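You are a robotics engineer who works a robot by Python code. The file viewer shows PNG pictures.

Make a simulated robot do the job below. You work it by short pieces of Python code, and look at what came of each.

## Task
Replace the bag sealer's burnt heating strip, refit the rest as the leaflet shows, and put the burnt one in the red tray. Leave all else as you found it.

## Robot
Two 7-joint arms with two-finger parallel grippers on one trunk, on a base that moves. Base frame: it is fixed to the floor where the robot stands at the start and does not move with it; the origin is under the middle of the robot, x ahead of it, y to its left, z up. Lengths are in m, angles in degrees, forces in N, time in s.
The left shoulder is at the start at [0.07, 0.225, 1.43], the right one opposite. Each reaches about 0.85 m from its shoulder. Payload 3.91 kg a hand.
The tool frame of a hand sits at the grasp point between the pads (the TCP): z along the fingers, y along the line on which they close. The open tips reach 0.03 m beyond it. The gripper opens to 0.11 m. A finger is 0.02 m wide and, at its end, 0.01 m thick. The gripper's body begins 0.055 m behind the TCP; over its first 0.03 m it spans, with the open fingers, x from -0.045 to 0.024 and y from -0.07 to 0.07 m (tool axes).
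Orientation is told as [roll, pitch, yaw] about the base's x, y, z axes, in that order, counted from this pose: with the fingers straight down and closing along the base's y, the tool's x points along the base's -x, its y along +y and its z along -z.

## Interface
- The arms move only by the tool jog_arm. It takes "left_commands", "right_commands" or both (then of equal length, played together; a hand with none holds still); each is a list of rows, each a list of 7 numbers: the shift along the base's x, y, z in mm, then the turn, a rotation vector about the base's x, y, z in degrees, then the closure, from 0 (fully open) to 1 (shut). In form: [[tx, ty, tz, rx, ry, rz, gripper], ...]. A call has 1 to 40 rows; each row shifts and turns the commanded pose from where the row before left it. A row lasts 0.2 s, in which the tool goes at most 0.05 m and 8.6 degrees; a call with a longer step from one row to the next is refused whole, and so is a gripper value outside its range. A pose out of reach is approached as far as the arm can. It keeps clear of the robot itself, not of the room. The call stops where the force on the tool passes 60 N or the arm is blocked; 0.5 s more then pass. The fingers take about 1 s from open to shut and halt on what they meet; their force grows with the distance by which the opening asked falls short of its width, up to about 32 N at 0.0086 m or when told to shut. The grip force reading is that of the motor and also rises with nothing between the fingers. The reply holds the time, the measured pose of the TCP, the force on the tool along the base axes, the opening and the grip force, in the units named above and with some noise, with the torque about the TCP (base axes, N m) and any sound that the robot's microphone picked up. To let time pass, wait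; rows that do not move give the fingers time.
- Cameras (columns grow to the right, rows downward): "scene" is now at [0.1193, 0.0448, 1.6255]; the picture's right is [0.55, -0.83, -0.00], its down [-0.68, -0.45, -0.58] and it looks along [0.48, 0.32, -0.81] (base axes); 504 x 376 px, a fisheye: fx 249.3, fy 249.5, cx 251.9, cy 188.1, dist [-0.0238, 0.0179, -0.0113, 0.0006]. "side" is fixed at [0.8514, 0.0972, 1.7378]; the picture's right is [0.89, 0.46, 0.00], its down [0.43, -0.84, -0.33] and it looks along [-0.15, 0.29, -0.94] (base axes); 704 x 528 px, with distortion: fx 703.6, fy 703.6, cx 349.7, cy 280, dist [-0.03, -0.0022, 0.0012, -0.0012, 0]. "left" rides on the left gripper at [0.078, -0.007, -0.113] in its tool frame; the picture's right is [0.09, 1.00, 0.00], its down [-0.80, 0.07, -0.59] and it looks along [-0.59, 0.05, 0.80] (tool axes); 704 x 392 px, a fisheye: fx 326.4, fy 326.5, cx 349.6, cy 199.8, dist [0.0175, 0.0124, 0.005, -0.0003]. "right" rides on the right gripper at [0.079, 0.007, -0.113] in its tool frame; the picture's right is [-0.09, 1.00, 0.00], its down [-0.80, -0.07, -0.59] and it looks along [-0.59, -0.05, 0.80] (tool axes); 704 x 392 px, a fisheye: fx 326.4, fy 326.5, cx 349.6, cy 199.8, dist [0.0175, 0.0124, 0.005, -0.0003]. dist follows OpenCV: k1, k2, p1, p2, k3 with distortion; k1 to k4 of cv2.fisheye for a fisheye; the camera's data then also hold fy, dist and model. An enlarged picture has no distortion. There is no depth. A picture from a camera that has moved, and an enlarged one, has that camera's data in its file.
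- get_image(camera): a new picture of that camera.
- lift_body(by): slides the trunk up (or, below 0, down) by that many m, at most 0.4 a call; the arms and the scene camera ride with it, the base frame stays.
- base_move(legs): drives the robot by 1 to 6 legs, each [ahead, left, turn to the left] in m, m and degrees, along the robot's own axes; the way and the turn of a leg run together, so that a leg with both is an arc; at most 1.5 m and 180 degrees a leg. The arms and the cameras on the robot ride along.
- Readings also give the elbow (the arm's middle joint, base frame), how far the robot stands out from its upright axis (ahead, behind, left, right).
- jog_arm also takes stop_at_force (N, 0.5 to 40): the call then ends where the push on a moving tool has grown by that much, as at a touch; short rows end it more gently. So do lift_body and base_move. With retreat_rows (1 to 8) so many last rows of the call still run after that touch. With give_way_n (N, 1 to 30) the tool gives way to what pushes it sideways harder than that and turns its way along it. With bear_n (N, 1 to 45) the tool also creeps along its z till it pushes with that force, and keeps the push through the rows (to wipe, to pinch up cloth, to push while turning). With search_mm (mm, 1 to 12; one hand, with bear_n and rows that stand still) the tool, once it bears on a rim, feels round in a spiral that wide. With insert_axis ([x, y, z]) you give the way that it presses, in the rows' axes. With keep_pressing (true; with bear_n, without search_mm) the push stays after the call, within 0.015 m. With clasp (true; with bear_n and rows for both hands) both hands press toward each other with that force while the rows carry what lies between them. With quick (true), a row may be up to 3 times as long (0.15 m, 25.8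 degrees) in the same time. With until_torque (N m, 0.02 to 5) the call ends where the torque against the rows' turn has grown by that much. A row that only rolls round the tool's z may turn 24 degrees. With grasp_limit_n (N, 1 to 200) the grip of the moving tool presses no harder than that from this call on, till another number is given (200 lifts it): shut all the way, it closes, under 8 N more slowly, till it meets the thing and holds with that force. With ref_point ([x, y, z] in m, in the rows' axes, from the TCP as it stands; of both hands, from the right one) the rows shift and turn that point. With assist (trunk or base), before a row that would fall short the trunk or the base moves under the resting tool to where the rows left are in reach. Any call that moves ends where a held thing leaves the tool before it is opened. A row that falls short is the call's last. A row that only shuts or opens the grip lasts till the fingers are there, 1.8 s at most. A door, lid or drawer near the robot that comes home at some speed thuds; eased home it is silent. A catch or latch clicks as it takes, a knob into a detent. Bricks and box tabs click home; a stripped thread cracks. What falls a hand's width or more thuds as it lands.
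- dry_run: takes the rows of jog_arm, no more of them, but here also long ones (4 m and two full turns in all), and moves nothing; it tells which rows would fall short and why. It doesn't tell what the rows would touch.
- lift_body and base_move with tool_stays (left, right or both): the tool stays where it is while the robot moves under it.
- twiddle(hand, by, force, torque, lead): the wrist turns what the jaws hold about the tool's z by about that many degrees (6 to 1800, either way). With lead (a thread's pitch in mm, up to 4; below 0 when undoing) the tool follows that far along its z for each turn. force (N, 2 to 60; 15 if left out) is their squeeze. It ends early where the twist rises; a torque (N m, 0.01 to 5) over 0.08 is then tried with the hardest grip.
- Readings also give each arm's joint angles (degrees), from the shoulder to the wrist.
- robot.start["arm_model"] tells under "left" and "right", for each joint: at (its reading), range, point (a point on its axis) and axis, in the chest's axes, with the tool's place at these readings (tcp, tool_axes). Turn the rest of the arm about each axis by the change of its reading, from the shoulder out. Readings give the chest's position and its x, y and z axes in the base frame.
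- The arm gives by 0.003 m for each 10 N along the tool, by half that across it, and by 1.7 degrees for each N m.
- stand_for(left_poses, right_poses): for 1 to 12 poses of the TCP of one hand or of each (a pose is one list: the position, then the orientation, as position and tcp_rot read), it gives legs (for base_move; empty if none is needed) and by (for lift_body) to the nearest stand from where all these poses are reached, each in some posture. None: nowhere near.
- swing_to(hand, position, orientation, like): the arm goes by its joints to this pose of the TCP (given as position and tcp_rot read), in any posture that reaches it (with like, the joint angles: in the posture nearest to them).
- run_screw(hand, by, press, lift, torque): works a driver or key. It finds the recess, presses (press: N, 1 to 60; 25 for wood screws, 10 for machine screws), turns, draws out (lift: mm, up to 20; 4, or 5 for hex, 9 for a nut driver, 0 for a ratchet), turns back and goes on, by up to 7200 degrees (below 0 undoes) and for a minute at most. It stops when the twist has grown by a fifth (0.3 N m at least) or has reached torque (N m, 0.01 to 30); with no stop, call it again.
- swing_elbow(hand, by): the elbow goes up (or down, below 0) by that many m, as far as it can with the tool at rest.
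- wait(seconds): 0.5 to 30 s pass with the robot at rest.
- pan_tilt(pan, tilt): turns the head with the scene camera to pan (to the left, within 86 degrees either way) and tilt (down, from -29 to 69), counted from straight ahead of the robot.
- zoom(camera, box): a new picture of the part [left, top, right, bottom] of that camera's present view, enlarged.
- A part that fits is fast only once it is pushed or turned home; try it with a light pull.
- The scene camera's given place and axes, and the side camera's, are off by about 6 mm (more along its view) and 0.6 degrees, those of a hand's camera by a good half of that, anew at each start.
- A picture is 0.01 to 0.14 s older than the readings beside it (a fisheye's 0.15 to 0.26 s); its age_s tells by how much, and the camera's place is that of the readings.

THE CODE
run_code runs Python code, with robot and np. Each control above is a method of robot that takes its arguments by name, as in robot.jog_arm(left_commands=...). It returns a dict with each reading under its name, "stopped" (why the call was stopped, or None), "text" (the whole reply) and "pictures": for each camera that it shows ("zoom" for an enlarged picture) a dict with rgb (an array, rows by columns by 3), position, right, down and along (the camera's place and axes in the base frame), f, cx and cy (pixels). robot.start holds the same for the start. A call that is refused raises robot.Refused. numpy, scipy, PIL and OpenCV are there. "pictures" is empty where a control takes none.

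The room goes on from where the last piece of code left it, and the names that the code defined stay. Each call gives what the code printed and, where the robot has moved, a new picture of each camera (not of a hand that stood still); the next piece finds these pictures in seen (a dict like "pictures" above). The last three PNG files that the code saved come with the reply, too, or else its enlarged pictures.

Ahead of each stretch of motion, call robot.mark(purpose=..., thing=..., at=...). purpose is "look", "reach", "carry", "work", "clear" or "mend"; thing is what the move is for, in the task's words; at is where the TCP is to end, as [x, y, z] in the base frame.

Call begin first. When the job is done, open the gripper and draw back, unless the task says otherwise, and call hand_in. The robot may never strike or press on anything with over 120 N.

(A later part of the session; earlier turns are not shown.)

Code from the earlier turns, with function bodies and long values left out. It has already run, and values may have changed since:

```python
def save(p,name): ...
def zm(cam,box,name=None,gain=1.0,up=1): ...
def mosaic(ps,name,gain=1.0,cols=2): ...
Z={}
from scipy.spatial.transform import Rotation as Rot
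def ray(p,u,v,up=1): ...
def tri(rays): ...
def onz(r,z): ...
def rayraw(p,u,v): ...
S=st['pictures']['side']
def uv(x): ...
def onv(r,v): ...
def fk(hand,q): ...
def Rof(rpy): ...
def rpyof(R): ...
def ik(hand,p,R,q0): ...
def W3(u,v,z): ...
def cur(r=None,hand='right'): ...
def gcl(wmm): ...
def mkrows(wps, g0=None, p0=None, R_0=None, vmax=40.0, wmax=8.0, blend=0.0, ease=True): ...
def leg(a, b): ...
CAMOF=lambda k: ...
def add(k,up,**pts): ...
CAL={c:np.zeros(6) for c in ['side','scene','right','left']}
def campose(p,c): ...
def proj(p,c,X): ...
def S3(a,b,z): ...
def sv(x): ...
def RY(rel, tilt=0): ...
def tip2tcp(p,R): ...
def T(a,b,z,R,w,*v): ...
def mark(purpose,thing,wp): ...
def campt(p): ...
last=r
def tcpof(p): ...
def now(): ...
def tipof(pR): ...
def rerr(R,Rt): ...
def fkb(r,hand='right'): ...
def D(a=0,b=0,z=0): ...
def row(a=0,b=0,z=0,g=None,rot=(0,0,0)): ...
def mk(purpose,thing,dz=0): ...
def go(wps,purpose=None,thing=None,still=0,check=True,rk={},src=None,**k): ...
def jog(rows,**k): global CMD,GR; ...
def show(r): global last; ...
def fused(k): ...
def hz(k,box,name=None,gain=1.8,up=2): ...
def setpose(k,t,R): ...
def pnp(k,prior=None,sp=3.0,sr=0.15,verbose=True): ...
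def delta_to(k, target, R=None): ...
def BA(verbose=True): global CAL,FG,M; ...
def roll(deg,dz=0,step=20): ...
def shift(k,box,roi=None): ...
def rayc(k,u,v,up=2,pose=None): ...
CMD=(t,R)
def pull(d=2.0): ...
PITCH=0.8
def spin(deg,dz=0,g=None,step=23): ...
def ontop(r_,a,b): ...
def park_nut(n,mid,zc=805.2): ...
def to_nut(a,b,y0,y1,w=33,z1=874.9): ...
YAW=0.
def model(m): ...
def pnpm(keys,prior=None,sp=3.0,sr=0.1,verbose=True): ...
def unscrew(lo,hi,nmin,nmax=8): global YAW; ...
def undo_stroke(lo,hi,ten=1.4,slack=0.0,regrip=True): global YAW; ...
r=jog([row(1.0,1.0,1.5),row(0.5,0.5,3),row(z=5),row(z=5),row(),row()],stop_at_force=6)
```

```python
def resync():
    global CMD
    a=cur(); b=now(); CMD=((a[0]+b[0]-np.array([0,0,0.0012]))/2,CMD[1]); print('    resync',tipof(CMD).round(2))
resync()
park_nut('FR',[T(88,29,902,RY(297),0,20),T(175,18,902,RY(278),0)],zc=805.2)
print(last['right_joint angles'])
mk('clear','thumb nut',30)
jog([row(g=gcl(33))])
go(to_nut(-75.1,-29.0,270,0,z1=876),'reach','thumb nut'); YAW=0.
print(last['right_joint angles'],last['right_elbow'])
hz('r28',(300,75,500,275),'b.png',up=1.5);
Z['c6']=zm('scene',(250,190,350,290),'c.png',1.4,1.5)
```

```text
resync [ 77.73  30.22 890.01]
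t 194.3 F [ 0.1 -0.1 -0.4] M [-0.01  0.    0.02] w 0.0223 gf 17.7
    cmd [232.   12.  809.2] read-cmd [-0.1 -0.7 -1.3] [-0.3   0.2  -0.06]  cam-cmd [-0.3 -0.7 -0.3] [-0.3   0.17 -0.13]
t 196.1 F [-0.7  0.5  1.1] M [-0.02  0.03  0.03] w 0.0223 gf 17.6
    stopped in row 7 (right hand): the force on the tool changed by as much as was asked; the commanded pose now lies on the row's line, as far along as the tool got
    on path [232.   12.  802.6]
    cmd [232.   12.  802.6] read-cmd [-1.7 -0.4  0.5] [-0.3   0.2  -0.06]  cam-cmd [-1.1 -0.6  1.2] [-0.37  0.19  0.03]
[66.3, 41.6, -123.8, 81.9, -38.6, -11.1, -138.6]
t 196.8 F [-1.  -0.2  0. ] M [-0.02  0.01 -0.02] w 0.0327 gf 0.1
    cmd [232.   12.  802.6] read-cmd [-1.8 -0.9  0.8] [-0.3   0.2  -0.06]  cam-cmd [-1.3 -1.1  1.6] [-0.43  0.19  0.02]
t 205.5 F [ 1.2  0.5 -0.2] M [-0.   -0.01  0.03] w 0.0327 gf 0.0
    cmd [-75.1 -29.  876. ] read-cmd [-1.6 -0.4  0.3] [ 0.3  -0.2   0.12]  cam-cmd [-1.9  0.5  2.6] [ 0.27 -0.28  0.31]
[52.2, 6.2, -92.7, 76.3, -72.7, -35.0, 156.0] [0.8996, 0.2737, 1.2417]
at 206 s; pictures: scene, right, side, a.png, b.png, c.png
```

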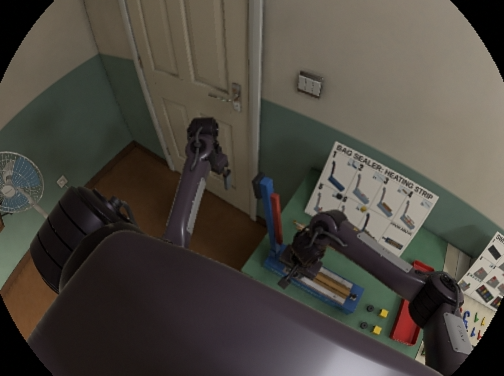

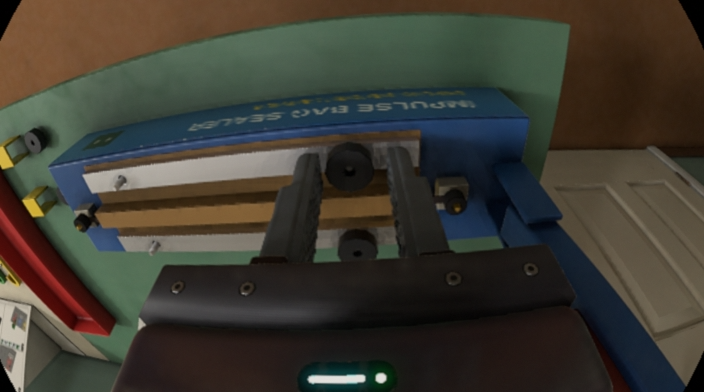

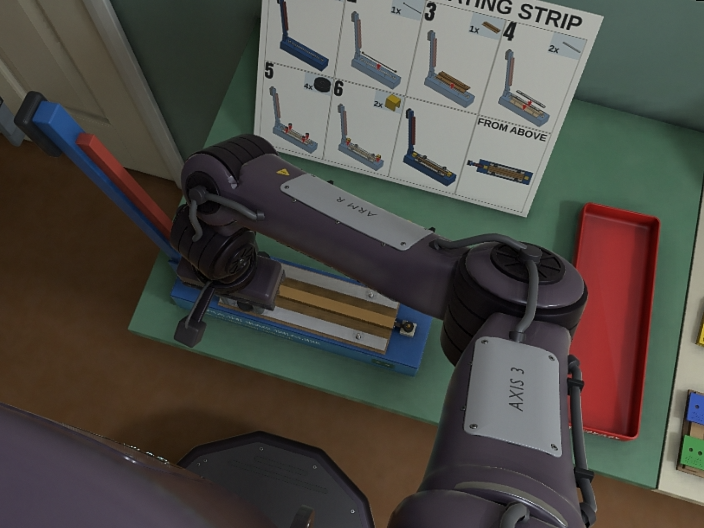

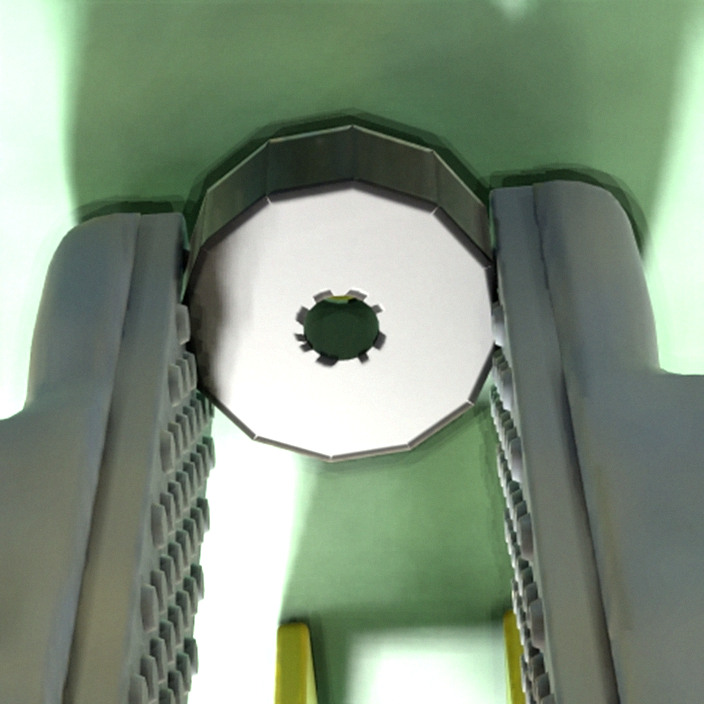

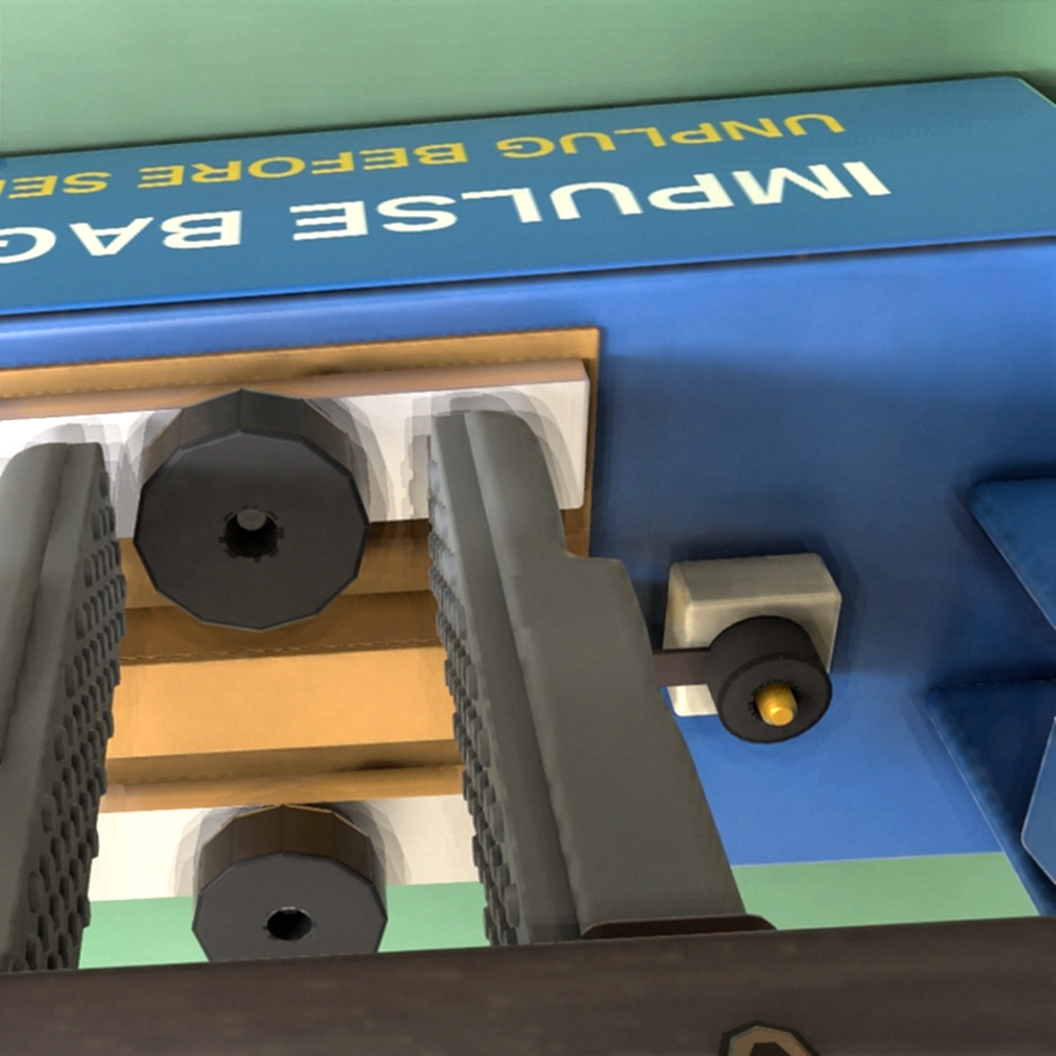

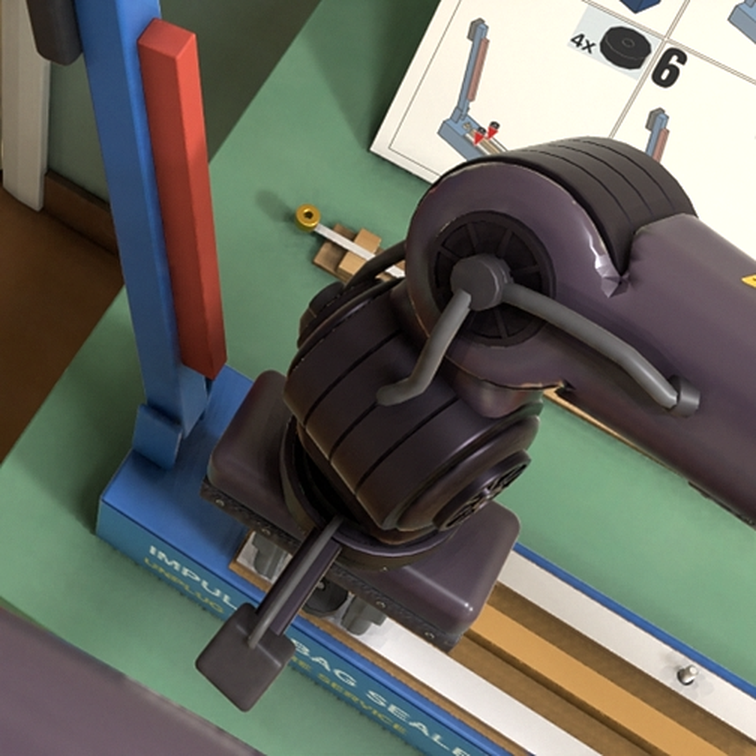

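```python
add('r28',1.5,nutNL=(252,534),nutFL=(290,924),covNL=(600,329),barNL_N=(587,378),barNL_F=(583,507),studNL=(251,517),postL=(779,713),oldL=(775,697))
t,R=pnpm(['r28'])
def sync(t,R=None):
    # take the seen pose as the commanded one
    global CMD
    CMD=(t,R if R is not None else CMD[1])
sync(t,R)
go([T(-M['du'],-M['dv'],875.0,RY(0),33)],'reach','thumb nut')
jog([row(g=1.0)],grasp_limit_n=20)
def undo_stroke(lo,hi,ten=1.4,slack=0.0,regrip=True):
    global YAW
    rows=[]
    if regrip: rows+=([row(z=-slack,g=1.0)] if slack else [])+[row(g=gcl(31))]+spin(lo-YAW,0,gcl(31),step=21)+[row(g=gcl(31)),row(g=1.0)]; a=lo
    else: a=YAW
    rows+=spin(hi-a,PITCH*(hi-a)/360+ten,1.0,step=21)+[row(g=1.0)]*(3 if ten else 1)
    t=robot.dry_run(right_commands=rows)['text']
    if 'every row' not in t: raise RuntimeError(t)
    r=jog(rows,grasp_limit_n=20); YAW=hi; print('    q',r['right_joint angles'],r['chest position'][2])
    return r.get('right_mean force',r['right_force'])[2]
mk('work','thumb nut',4)
undo_stroke(0,210,0,0,False); undo_stroke(0,210,0,0,True)
hz('r29',(300,120,410,230),'a.png',up=1,gain=2.0);
Z['c6']=zm('scene',(250,190,350,290),'c.png',1.4,1.5)
```

```text
['r28'] pnp tip [-77.28 -29.   876.54] vs prior [-0.43 -0.04 -0.52] [-0.   -0.01  0.01] rms 0.14
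t 206.2 F [ 0.2  0.2 -0.1] M [ 0.01  0.01 -0.04] w 0.0327 gf 0.1
    cmd [-75.14 -29.03 875.  ] read-cmd [ 1.3 -0.6  0.5] [-0.2   0.   -0.28]  cam-cmd [2.3 1.  1.6] [-0.11  0.12 -0.13]
t 207.3 F [-1.5  0.5  1.5] M [ 0.   -0.03 -0.01] w 0.0239 gf 18.5
    cmd [-75.14 -29.03 875.  ] read-cmd [ 0.  -0.5  0.6] [-0.2   0.1  -0.28]  cam-cmd [-0.3  0.5  1.4] [-0.3   0.26 -0.2 ]
t 210.0 F [-2.3  1.4  3. ] M [0.02 0.05 0.02] w 0.0239 gf 18.2
    cmd [-75.14 -29.03 875.47] read-cmd [ 0.1 -0.9  0.5] [0.21 0.24 0.02]  cam-cmd [-0.2 -1.6  1.5] [ 0.17  0.25 -0.01]
    q [74.8, -2.4, -124.7, 81.4, -54.0, -10.7, -34.1] 1.4275
t 217.0 F [-3.4 -0.6  2.1] M [ 0.06 -0.03 -0.01] w 0.0224 gf 18.8
    cmd [-75.14 -29.03 875.93] read-cmd [-0.3 -0.2 -0.2] [0.12 0.19 0.32]  cam-cmd [ 0.2 -0.2 -0.3] [0.12 0.2  0.38]
    q [74.8, -2.5, -124.7, 81.2, -54.0, -10.4, -34.5] 1.4274
at 217 s; pictures: scene, right, side, a.png, c.png
```

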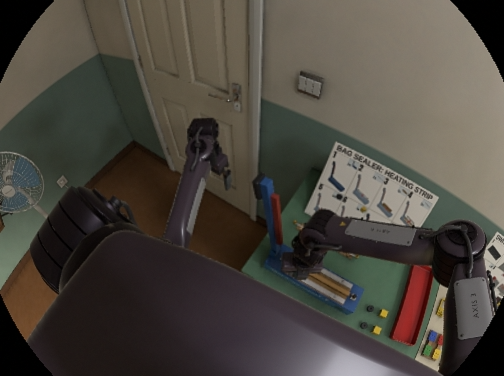

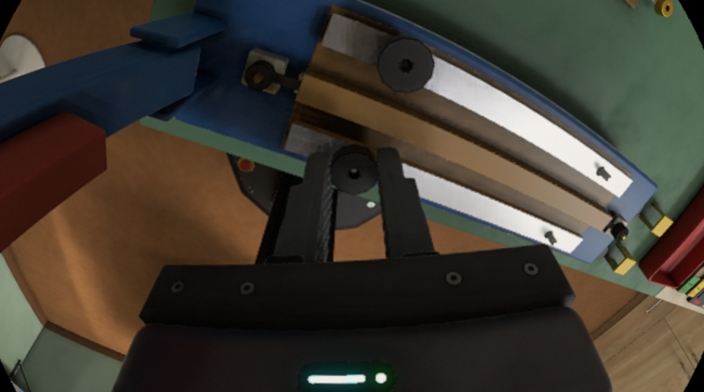

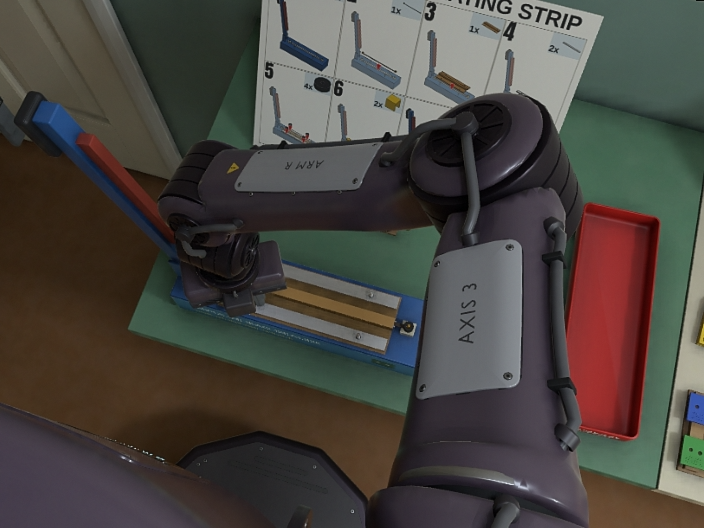

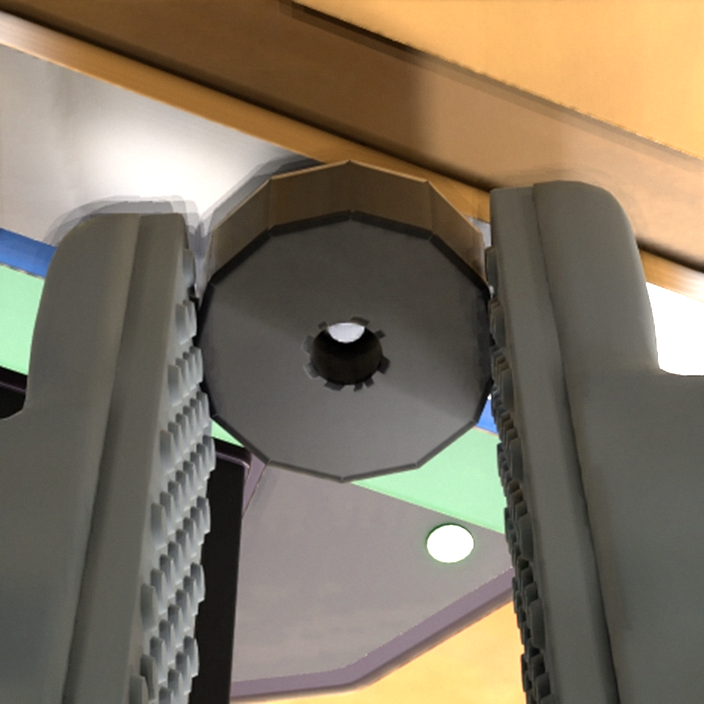

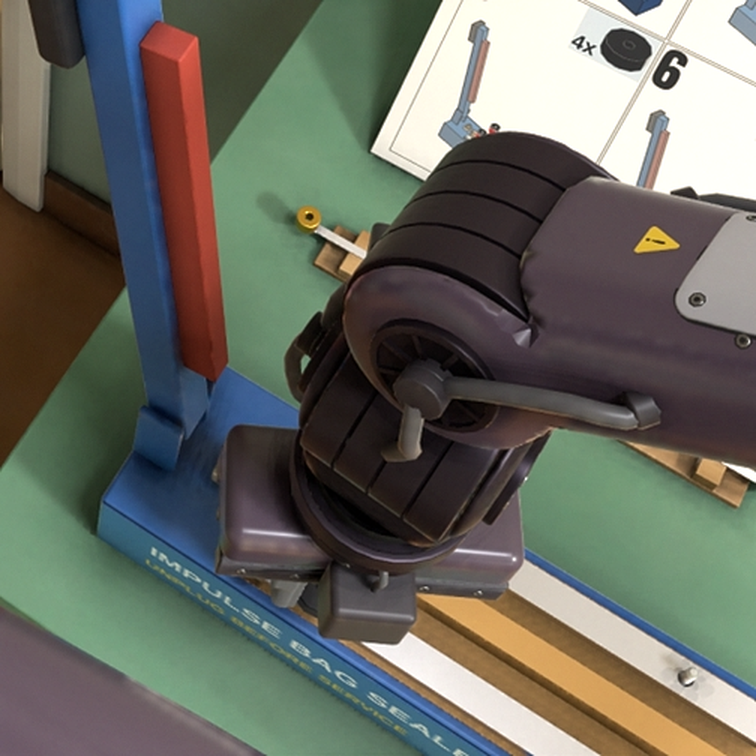

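```python
def unscrew(lo,hi,tot=0,first=True,need=1450,nmax=9):
    sl=0
    for i in range(nmax):
        ten=1.8 if tot+hi-lo>=need else 0.0
        f=undo_stroke(lo,hi,ten=ten,slack=sl,regrip=not(first and i==0)); sl=ten; tot+=hi-lo
        if last['stopped']: raise RuntimeError('stopped')
        if np.hypot(*last['right_force'][:2])>7: raise RuntimeError('side force')
        print('total',tot,f)
        if ten and f>-1.3: return tot
    raise RuntimeError('not free')
unscrew(0,210,tot=420,first=False)
mk('carry','thumb nut',12)
r=jog([row(z=2),row(z=5),row(z=5)],stop_at_force=5)
hz('r30',(300,120,410,230),'a.png',up=1,gain=2.0);
```

```text
t 223.4 F [-1.5 -1.   2.2] M [ 0.03  0.   -0.06] w 0.0238 gf 18.7
    cmd [-75.14 -29.03 876.4 ] read-cmd [-0.  -0.9 -0.8] [-0.01  0.22  0.02]  cam-cmd [ 0.1 -1.8  0.1] [0.02 0.07 0.11]
    q [74.8, -2.5, -124.6, 81.1, -54.2, -10.2, -34.3] 1.4271
total 630 2.2
t 230.1 F [-2.4  0.2  0.3] M [-0.01  0.06 -0.08] w 0.0239 gf 17.8
    cmd [-75.14 -29.03 876.87] read-cmd [-0.8 -0.4 -0.3] [ 0.04  0.14 -0.18]  cam-cmd [ 1.  -1.5 -0.4] [ 0.19  0.29 -0.04]
    q [74.5, -1.9, -123.7, 81.8, -54.9, -11.2, -34.4] 1.4252
total 840 0.3
t 236.5 F [-1.4 -2.5  1.6] M [-0.07  0.07 -0.04] w 0.0224 gf 18.6
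    cmd [-75.14 -29.03 877.33] read-cmd [-0.6 -0.6 -0.9] [-0.22 -0.01 -0.18]  cam-cmd [ 1.  -1.8 -0.6] [-0.11  0.13 -0.22]
    q [75.1, -2.2, -124.2, 81.7, -54.6, -10.2, -33.8] 1.4237
total 1050 1.6
t 243.5 F [-4.3 -1.2  2.5] M [ 0.05 -0.01  0.  ] w 0.0236 gf 18.0
    cmd [-75.14 -29.03 877.8 ] read-cmd [-0.3 -0.  -1.4] [0.26 0.15 0.12]  cam-cmd [-0.2 -1.1 -0.5] [0.14 0.28 0.12]
    q [74.9, -2.0, -123.9, 81.8, -54.6, -10.8, -34.4] 1.4247
total 1260 2.5
t 250.1 F [-1.4  0.8  0.1] M [0.03 0.02 0.03] w 0.0239 gf 17.4
    stops so far: 1
    stopped in row 24 (left hand): the arm was blocked (arm near the robot's body); the commanded pose is now the measured one
    on path [-75.14 -29.03 877.8 ]
    cmd [-75.14 -29.03 877.8 ] read-cmd [ 0.  -0.4 -1.5] [ 0.09 -0.05 -0.53]  cam-cmd [-0.2 -0.   0.3] [ 0.13 -0.02 -0.38]
    q [65.0, 3.2, -110.1, 79.4, -64.2, -21.0, 14.8] 1.4248
Traceback (most recent call last):
  File "code54", line 12, in <module>
    unscrew(0,210,tot=420,first=False)
    ~~~~~~~^^^^^^^^^^^^^^^^^^^^^^^^^^^
  File "code54", line 7, in unscrew
    if last['stopped']: raise RuntimeError('stopped')
                        ^^^^^^^^^^^^^^^^^^^^^^^^^^^^^
RuntimeError: stopped
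at 250 s; pictures: scene, right, side
```

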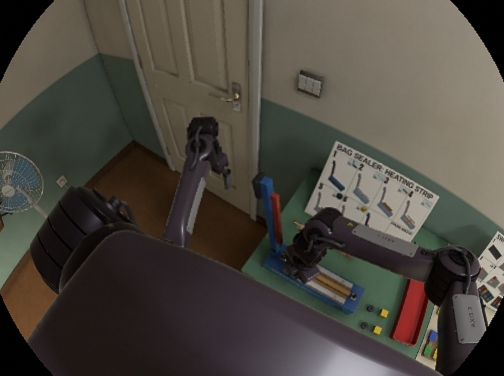

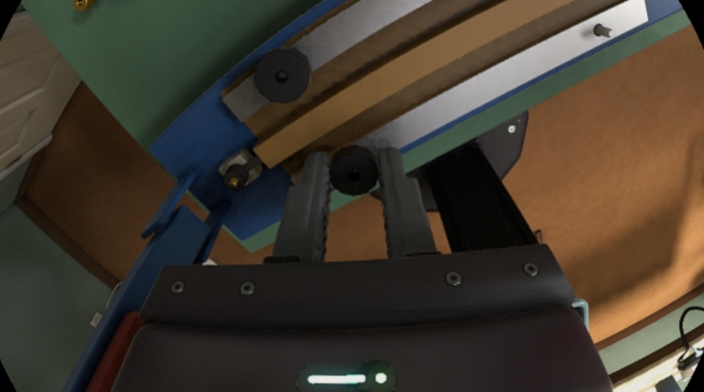

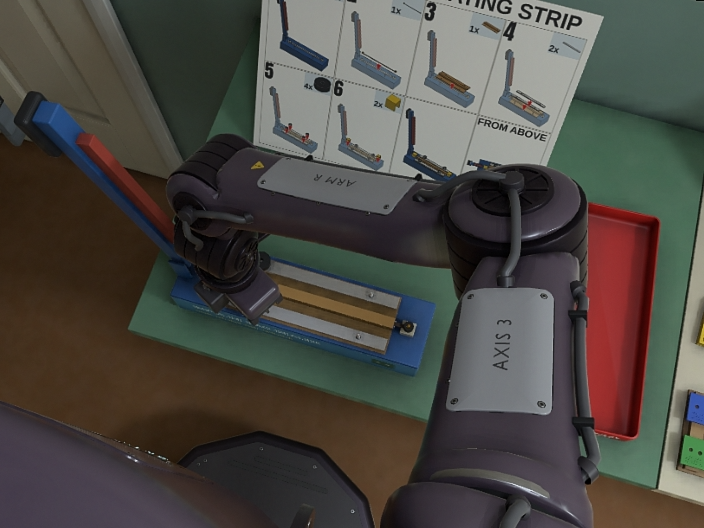

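```python
print(last['text'])
GR=1.0; resync(); YAW=150+rerr(CMD[1],RY(150))[2]; print(YAW)
lp=np.array(last['left_position'])
lrows=[[0,0,-15,0,0,0,0],[0,0,-30,0,0,0,0],[0,0,-30,0,0,0,0],[0,0,-15,0,0,0,0]]
print(robot.dry_run(left_commands=lrows)['text'])
robot.mark(purpose='mend',thing='idle left hand',at=[float(x) for x in lp-[0,0,0.09]])
r=show(robot.jog_arm(left_commands=lrows)); print(r['left_joint angles'],r['left_position'],r['chest position'],tipof(cur()),tipof(now()))
```

```text
time: 250.1
left_position: [0.2266, 0.2951, 1.0082]
left_tcp_rot: [0.0, 0.1, 100.8]
left_force: [0.0, -0.8, 0.2]
left_moment: [0.01, 0.03, -0.01]
left_grip_width: 0.1102
left_gripper_force: 0.1
left_joint angles: [7.8, 6.0, 23.1, 94.6, 10.1, -104.2, -33.5]
left_elbow: [0.4381, 0.0063, 1.1306]
right_position: [0.6152, 0.2715, 0.9063]
right_tcp_rot: [0.0, 0.1, -108.2]
right_force: [-1.5, 0.5, 0.1]
right_moment: [0.03, 0.03, 0.03]
right_grip_width: 0.0239
right_gripper_force: 17.4
right_joint angles: [65.0, 3.2, -110.1, 79.4, -64.2, -21.0, 14.8]
right_elbow: [0.8766, 0.3033, 1.2917]
right joints allow a turn about the tool's z of: [330.0, -210.0]
trunk travel left (down, up): [-0.919, 0.021]
robot x, y, heading: [0.7199, -0.0744, 100.8]
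stands out: [0.503, 0.265, 0.487, 0.291]
chest position: [0.718, -0.0657, 1.4248]
chest axes: [[-0.1871, 0.9823, -0.0039], [-0.9823, -0.1871, -0.0015], [-0.0022, 0.0035, 1.0]]
head pan, tilt: [33.6, 54.2]
stops so far: 1
stopped in row 24 (left hand): the arm was blocked (arm near the robot's body); the commanded pose is now the measured one
    resync [-75.25 -29.28 876.62]
152.25000000000006
every row is in reach
t 251.9 F [-1.5  1.9  0.3] M [0.06 0.04 0.  ] w 0.0239 gf 17.7
    left joints allow a turn about the tool's z of: [250.0, -350.0]
    stops so far: 1
[7.4, 3.3, 25.3, 81.0, 9.0, -89.0, -34.5] [0.2286, 0.2931, 0.9178] [0.7181, -0.0649, 1.4307] [-75.1555 -29.4984 876.3   ] [-75.4036 -29.0637 878.0923]
at 252 s; pictures: scene, left, side
```

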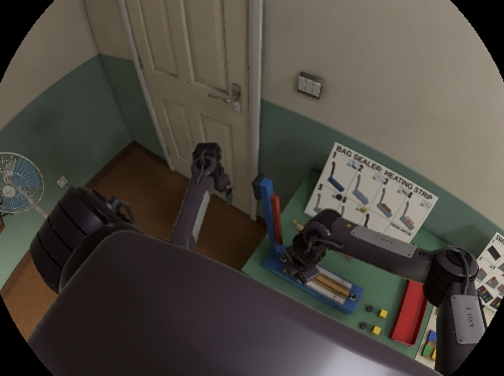

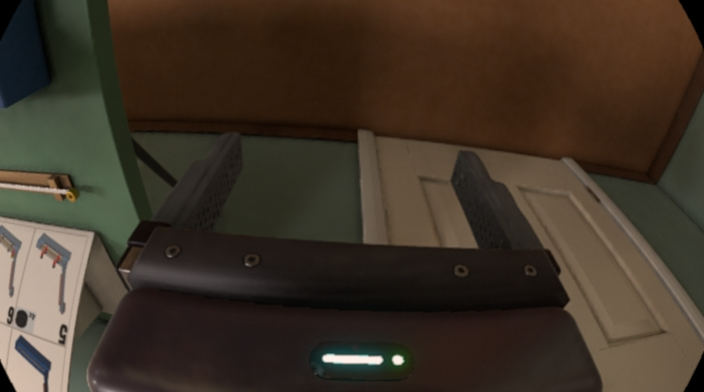

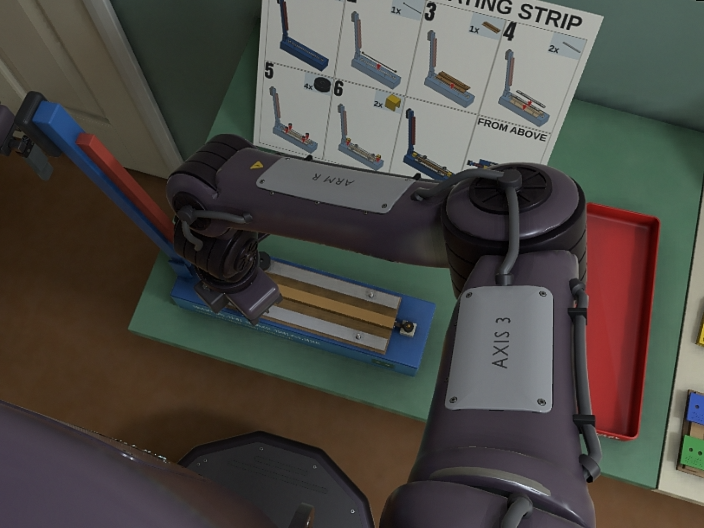

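```python
CMD=(CMD[0],Rot.from_matrix([cur()[1],now()[1]]).mean().as_matrix()); YAW=150+rerr(CMD[1],RY(150))[2]
mk('work','thumb nut',2)
f=undo_stroke(0,210,ten=1.8,regrip=False); print(f)
if f>-1.3:
    mk('carry','thumb nut',12)
    r=jog([row(z=2),row(z=5),row(z=5)],stop_at_force=5)
hz('r30',(300,120,410,230),'a.png',up=1,gain=2.0);
```

```text
t 253.4 F [-0.5  0.9  0.6] M [ 0.02  0.05 -0.01] w 0.0239 gf 19.0
    stops so far: 1
    cmd [-75.3  -29.23 878.55] read-cmd [ 0.7  0.6 -0.7] [-0.1  -0.09 -0.08]  cam-cmd [ 1.3 -1.6  0.7] [-0.16 -0.08 -0.06]
    q [73.9, -1.8, -123.2, 81.2, -55.3, -11.4, -34.9] 1.4285
0.0
t 254.4 F [-0.8  0.2 -0.7] M [0.01 0.01 0.  ] w 0.0239 gf 18.3
    stops so far: 1
    cmd [-75.3  -29.23 890.55] read-cmd [1.2 0.  0.1] [-0.05 -0.17 -0.18]  cam-cmd [ 0.7 -1.8  1.6] [-0.02  0.   -0.17]
at 254 s; pictures: scene, right, side, a.png
```

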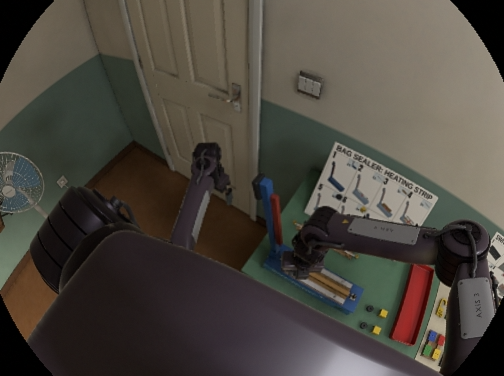

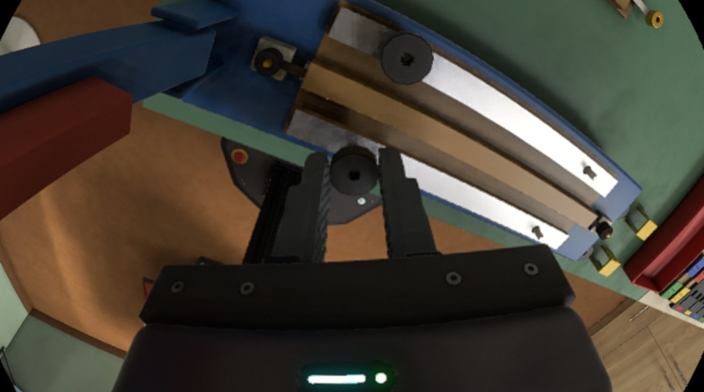

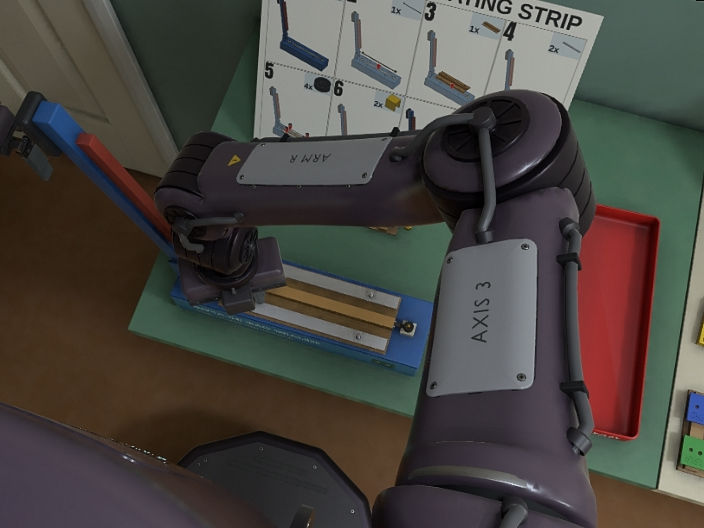

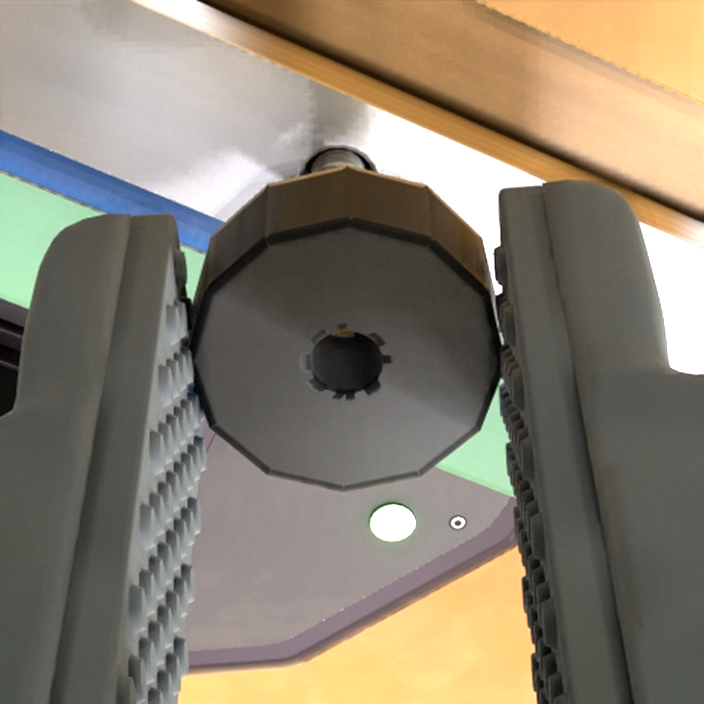

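```python
park_nut('NL',[T(-62,-30,903,RY(212),0,20),T(170,-48,903,RY(266),0)],zc=804.0)
mk('clear','thumb nut',30)
jog([row(g=gcl(33))])
go(to_nut(-75.1,29.0,270,30,z1=876),'reach','thumb nut'); YAW=30.
print(last['right_joint angles'],last['right_elbow'])
hz('r31',(300,40,500,240),'b.png',up=1.5);
```

```text
t 258.1 F [-0.1  0.6 -0.6] M [0.   0.   0.03] w 0.0239 gf 18.1
    stops so far: 1
    cmd [192. -52. 808.] read-cmd [0.5 0.2 0.2] [-0.2   0.   -0.16]  cam-cmd [ 0.9 -0.3  0.8] [-0.16 -0.19 -0.1 ]
t 259.3 F [-0.5  0.5  1.8] M [ 0.04 -0.02  0.01] w 0.0239 gf 18.7
    stops so far: 1
    stopped in row 4 (right hand): the force on the tool changed by as much as was asked; the commanded pose now lies on the row's line, as far along as the tool got
    on path [192.  -52.  804.4]
    cmd [192.  -52.  804.4] read-cmd [ 1.1 -0.8  0.1] [-0.1   0.   -0.16]  cam-cmd [ 2.4 -0.8  1.6] [-0.23 -0.07 -0.1 ]
t 260.1 F [ 0.1 -0.   0.4] M [-0.    0.03 -0.01] w 0.0331 gf 0.1
    stops so far: 1
    cmd [192.  -52.  804.4] read-cmd [ 1.1 -0.3 -0.2] [-0.2   0.   -0.16]  cam-cmd [1.3 0.6 1.3] [-0.2  -0.23 -0.09]
t 268.1 F [-0.1  0.5  0.3] M [-0.02 -0.01  0.03] w 0.0331 gf 0.1
    stops so far: 1
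    cmd [-75.1  29.  876. ] read-cmd [ 1.3 -1.3  0.5] [-0.12 -0.19 -0.08]  cam-cmd [0.4 0.5 1.8] [-0.08 -0.28 -0.07]
[51.2, 3.3, -85.1, 63.1, -71.9, -35.1, 113.2] [0.883, 0.2719, 1.2421]
at 268 s; pictures: scene, right, side, a.png, b.png
```

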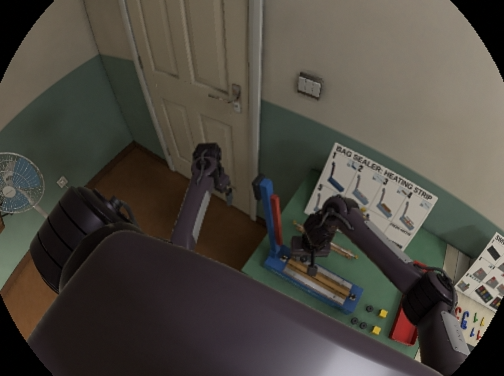

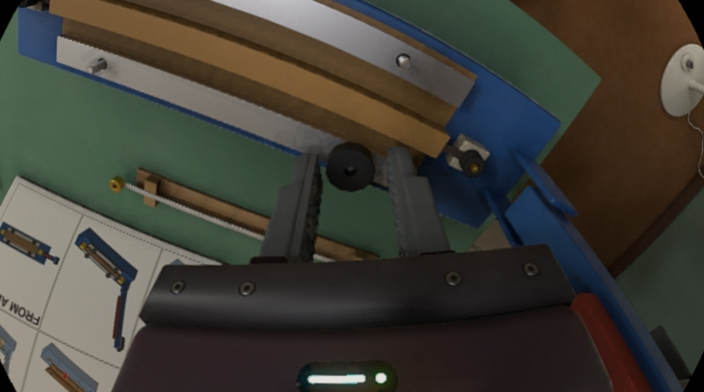

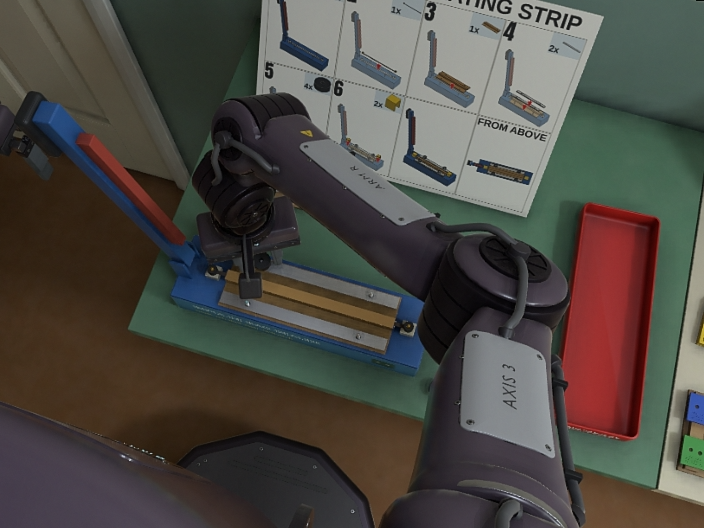

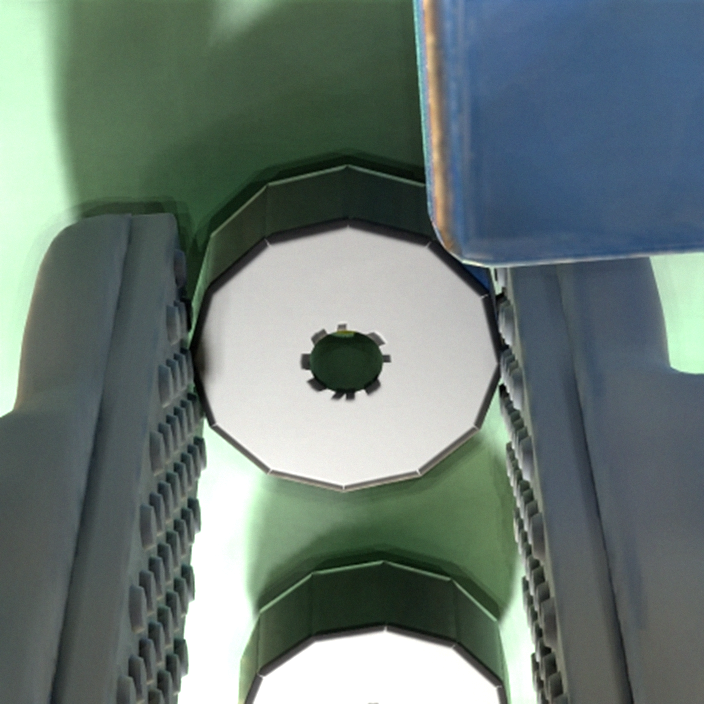

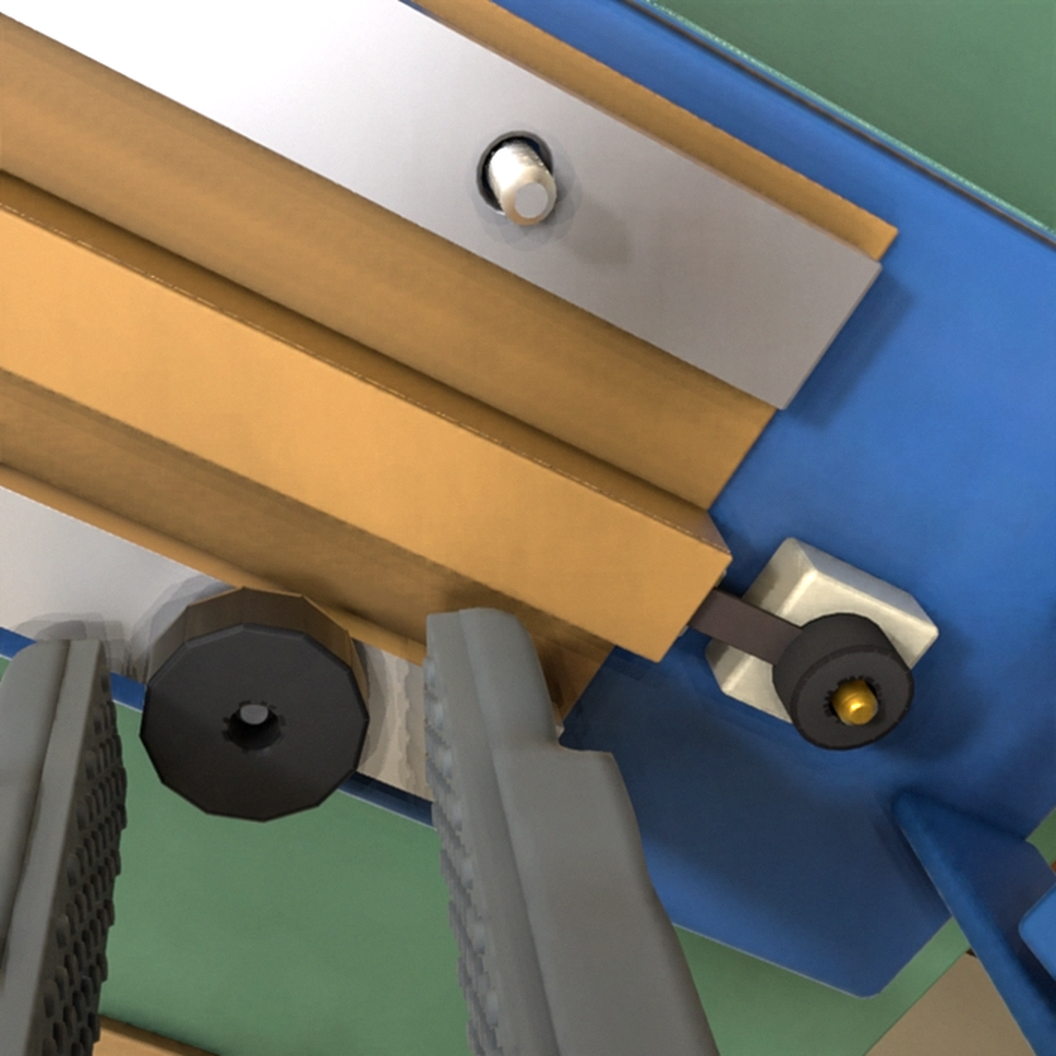

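```python
add('r31',1.5,nutFL=(255,726),studFL=(254,713),studNL=(531,201),covNL=(897,231),ridL_N=(731,556),ridL_F=(657,662),postL=(860,708))
t,R=pnpm(['r31']); sync(t,R)
print(shift('s9',(325,275,442,363),(560,150,690,250)))
```

```text
['r31'] pnp tip [-76.54  27.98 876.96] vs prior [-2.28 -0.59  0.19] [-0.    0.01 -0.01] rms 0.14
(array([-48.8131,   7.2555]), np.float32(0.6227505))
at 268 s; pictures: 309_zoom.png
```

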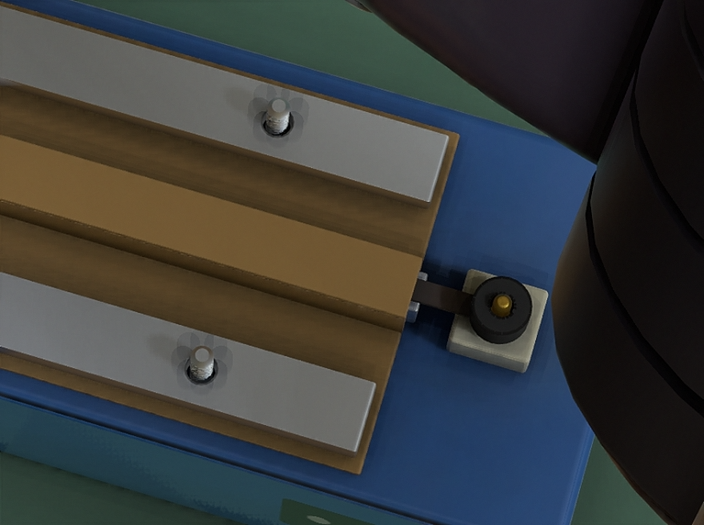

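```python
go([T(-M['du'],M['dv'],875.0,RY(30),33)],'reach','thumb nut')
jog([row(g=1.0)],grasp_limit_n=20)
mk('work','thumb nut',4)
unscrew(30,240)
mk('carry','thumb nut',12)
r=jog([row(z=2),row(z=5),row(z=5)],stop_at_force=5)
hz('r32',(300,120,410,230),'a.png',up=1,gain=2.0);
```

```text
t 268.9 F [0.3 0.4 0.1] M [0.   0.01 0.03] w 0.0331 gf 0.0
    stops so far: 1
    cmd [-75.14  29.03 875.  ] read-cmd [ 1.5 -0.1 -0.6] [ 0.11  0.41 -0.08]  cam-cmd [2.9 1.3 0.7] [ 0.06  0.34 -0.07]
t 269.9 F [-3.3 -2.5 -0.2] M [ 0.08 -0.01 -0.03] w 0.023 gf 18.9
    stops so far: 1
    cmd [-75.14  29.03 875.  ] read-cmd [ 1.4 -1.6 -0.3] [ 0.02  0.36 -0.08]  cam-cmd [1.3 0.7 1.1] [ 0.08  0.27 -0.  ]
t 273.0 F [-3.8 -0.7 -0.6] M [-0.08  0.12  0.  ] w 0.0227 gf 18.7
    stops so far: 1
    cmd [-75.14  29.03 875.47] read-cmd [ 1.2 -1.2 -0.3] [-0.09  0.05 -0.18]  cam-cmd [ 1.6 -1.4  0.8] [-0.06  0.01 -0.19]
    q [74.0, -3.9, -123.6, 69.1, -54.3, -4.3, -72.6] 1.4318
total 210 -0.6
t 279.7 F [-5.6  0.8  0.7] M [-0.12  0.19 -0.01] w 0.024 gf 18.3
    stops so far: 1
    cmd [-75.14  29.03 875.93] read-cmd [-1.3 -0.  -1.5] [-0.14 -0.04  0.22]  cam-cmd [-0.2  0.   0.6] [-0.32 -0.02  0.33]
    q [74.0, -3.9, -123.5, 68.9, -54.3, -4.0, -73.2] 1.4308
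total 420 0.7
t 286.5 F [-4.  -1.6 -0.9] M [-0.07  0.13 -0.01] w 0.0232 gf 18.1
    stops so far: 1
    cmd [-75.14  29.03 876.4 ] read-cmd [ 0.  -0.3 -1. ] [-0.27 -0.07 -0.08]  cam-cmd [ 0.6 -1.1  0.5] [-0.3   0.02 -0.11]
    q [73.3, -3.5, -122.4, 68.6, -55.1, -4.8, -73.8] 1.4295
total 630 -0.9
t 293.3 F [-3.9  0.2  0.5] M [-0.1   0.09 -0.04] w 0.0226 gf 17.2
    stops so far: 1
    cmd [-75.14  29.03 876.87] read-cmd [-0.4  0.7 -2.5] [0.05 0.09 0.12]  cam-cmd [ 1.  -1.3 -0.4] [0.   0.06 0.04]
    q [72.7, -3.4, -121.9, 68.3, -55.3, -5.6, -74.3] 1.4322
total 840 0.5
t 299.9 F [-4.1  0.   0.3] M [-0.09  0.22 -0.05] w 0.0239 gf 18.0
    stops so far: 1
    cmd [-75.14  29.03 877.33] read-cmd [-0.7  0.9 -2.7] [-0.04  0.14  0.32]  cam-cmd [ 0.5 -1.1 -0.8] [-0.08  0.17  0.29]
    q [73.1, -3.3, -122.1, 68.8, -55.1, -5.4, -74.2] 1.4317
total 1050 0.3
t 307.4 F [-5.8  0.1 -0.6] M [-0.03  0.15 -0.04] w 0.0239 gf 17.6
    stops so far: 1
    cmd [-75.14  29.03 877.8 ] read-cmd [-0.6  0.8 -3.2] [-0.05 -0.09  0.42]  cam-cmd [ 0.6 -0.8 -2.9] [-0.06 -0.18  0.41]
    q [72.5, -3.4, -121.5, 68.1, -55.7, -5.8, -75.0] 1.4325
total 1260 -0.6
t 315.2 F [-4.3  1.1 -0.8] M [0.   0.12 0.02] w 0.0225 gf 18.8
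    stops so far: 1
    cmd [-75.14  29.03 880.07] read-cmd [-0.3  0.5 -3.3] [-0.02  0.36  0.42]  cam-cmd [ 1.1 -1.2 -1.5] [-0.05  0.27  0.35]
    q [72.6, -2.7, -120.9, 68.8, -55.7, -6.2, -75.2] 1.4323
total 1470 0.14
t 316.4 F [-0.3 -0.6 -0.4] M [ 0.01 -0.   -0.01] w 0.0225 gf 18.1
    stops so far: 1
    cmd [-75.14  29.03 892.07] read-cmd [ 1.9  1.2 -2.5] [-0.19 -0.12  0.22]  cam-cmd [ 2.6 -0.8 -1.2] [-0.11 -0.11  0.04]
at 316 s; pictures: scene, right, side, a.png
```

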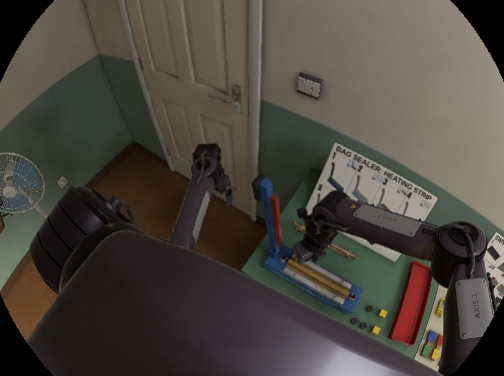

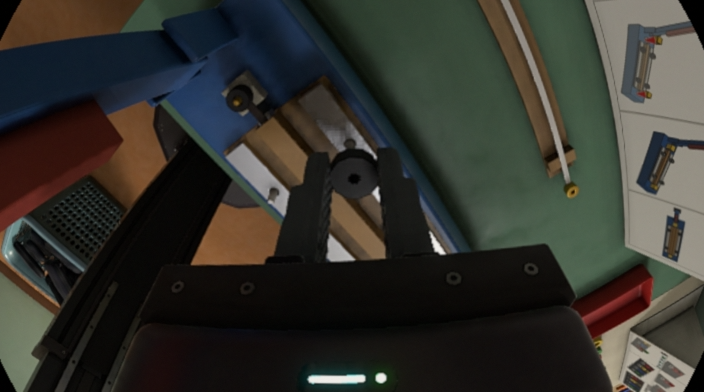

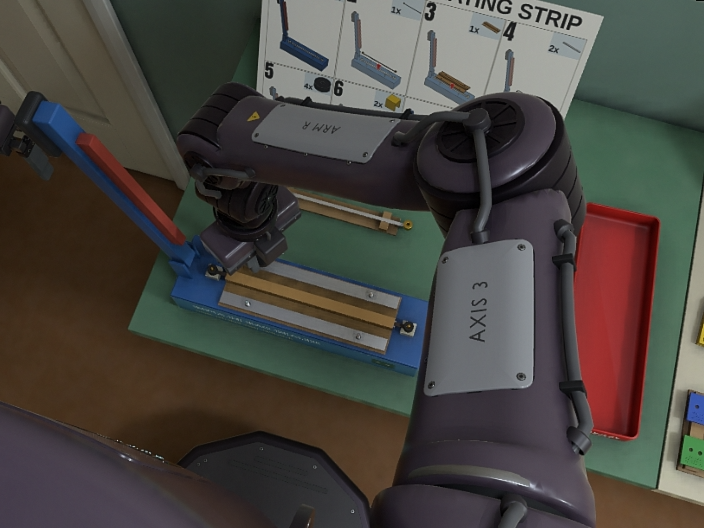

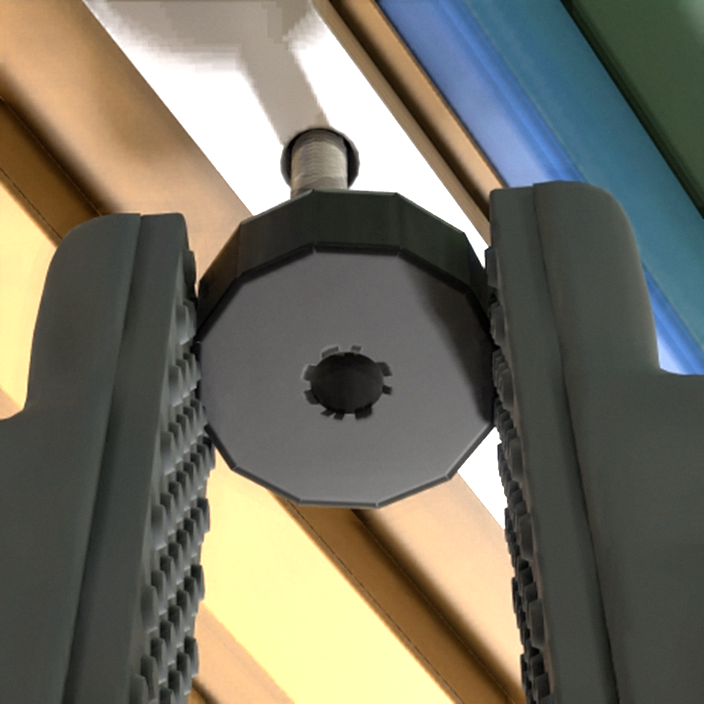

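```python
resync()
park_nut('FL',[T(-60,28,903,RY(241),0,20),T(170,14,903,RY(267),0)],zc=802.5)
mk('clear','thumb nut',30)
jog([row(g=gcl(33))])
go([T(192,12,838,RY(270),33,25),T(182,14,895,RY(250),33),T(120,22,908,RY(180),28),T(50,28,905,RY(110),23),T(18,30,893,RY(90),22),T(12,30.2,878,RY(90),22,15)],'reach','clamp bar')
hz('r33',(250,0,460,210),'b.png',up=1.5);
def sraw(u,v,z):
    p=dict(S); o,d=rayraw(S,u,v); R0_=campt(S)[1]; o2,R2=campose(S,CAL['side']); return sv(onz((o2,R2@R0_.T@d),z/1000))
print([sraw(*q).round(0) for q in [(585,203,835),(553,425,835),(661,217,835),(638,441,835),(239,191,803),(395,235,803),(254,145,800),(527,216,800),(129,330,800),(657,488,800)]])
```

```text
resync [-72.96  29.32 889.61]
t 319.3 F [-0.   0.3 -0.1] M [ 0.    0.02 -0.01] w 0.0225 gf 18.4
    stops so far: 1
    cmd [192.   12.  806.5] read-cmd [ 1.3 -0.8 -1.9] [-0.1  -0.2   0.04]  cam-cmd [ 0.6 -2.2  0.5] [-0.23 -0.19 -0.  ]
t 320.4 F [-0.7  0.6 -0.4] M [-0.01 -0.01  0.01] w 0.0225 gf 18.8
    stops so far: 1
    stopped in row 3 (right hand): the force on the tool changed by as much as was asked; the commanded pose now lies on the row's line, as far along as the tool got
    on path [192.  12. 804.]
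    cmd [192.  12. 804.] read-cmd [ 1.1 -0.2 -0.3] [-0.1  -0.2   0.04]  cam-cmd [ 2.8 -1.8  2. ] [-0.29 -0.2   0.01]
t 321.8 F [-0.8  0.1 -0.2] M [-0.   -0.01  0.02] w 0.0325 gf 0.2
    stops so far: 1
    cmd [192.  12. 804.] read-cmd [1.1 0.2 0.5] [-0.2  -0.2   0.04]  cam-cmd [ 1.9 -1.3  0.6] [-0.29 -0.22 -0.01]
t 327.7 F [ 0.5 -0.1  0.9] M [-0.01  0.01 -0.03] w 0.0227 gf 0.1
    stops so far: 1
    cmd [ 12.   30.2 878. ] read-cmd [-0.9  0.5  1.4] [-0.3   0.1   0.12]  cam-cmd [-1.6  0.4  2. ] [-0.28  0.05  0.03]
[array([326., 259., 835.]), array([345., -60., 835.]), array([434., 270., 835.]), array([454., -49., 835.]), array([-161.,  147.,  803.]), array([ 79., 146., 803.]), array([-166.,  228.,  800.]), array([256., 233., 800.]), array([-236.,  -96.,  800.]), array([500., -94., 800.])]
at 328 s; pictures: scene, right, side, a.png, b.png
```

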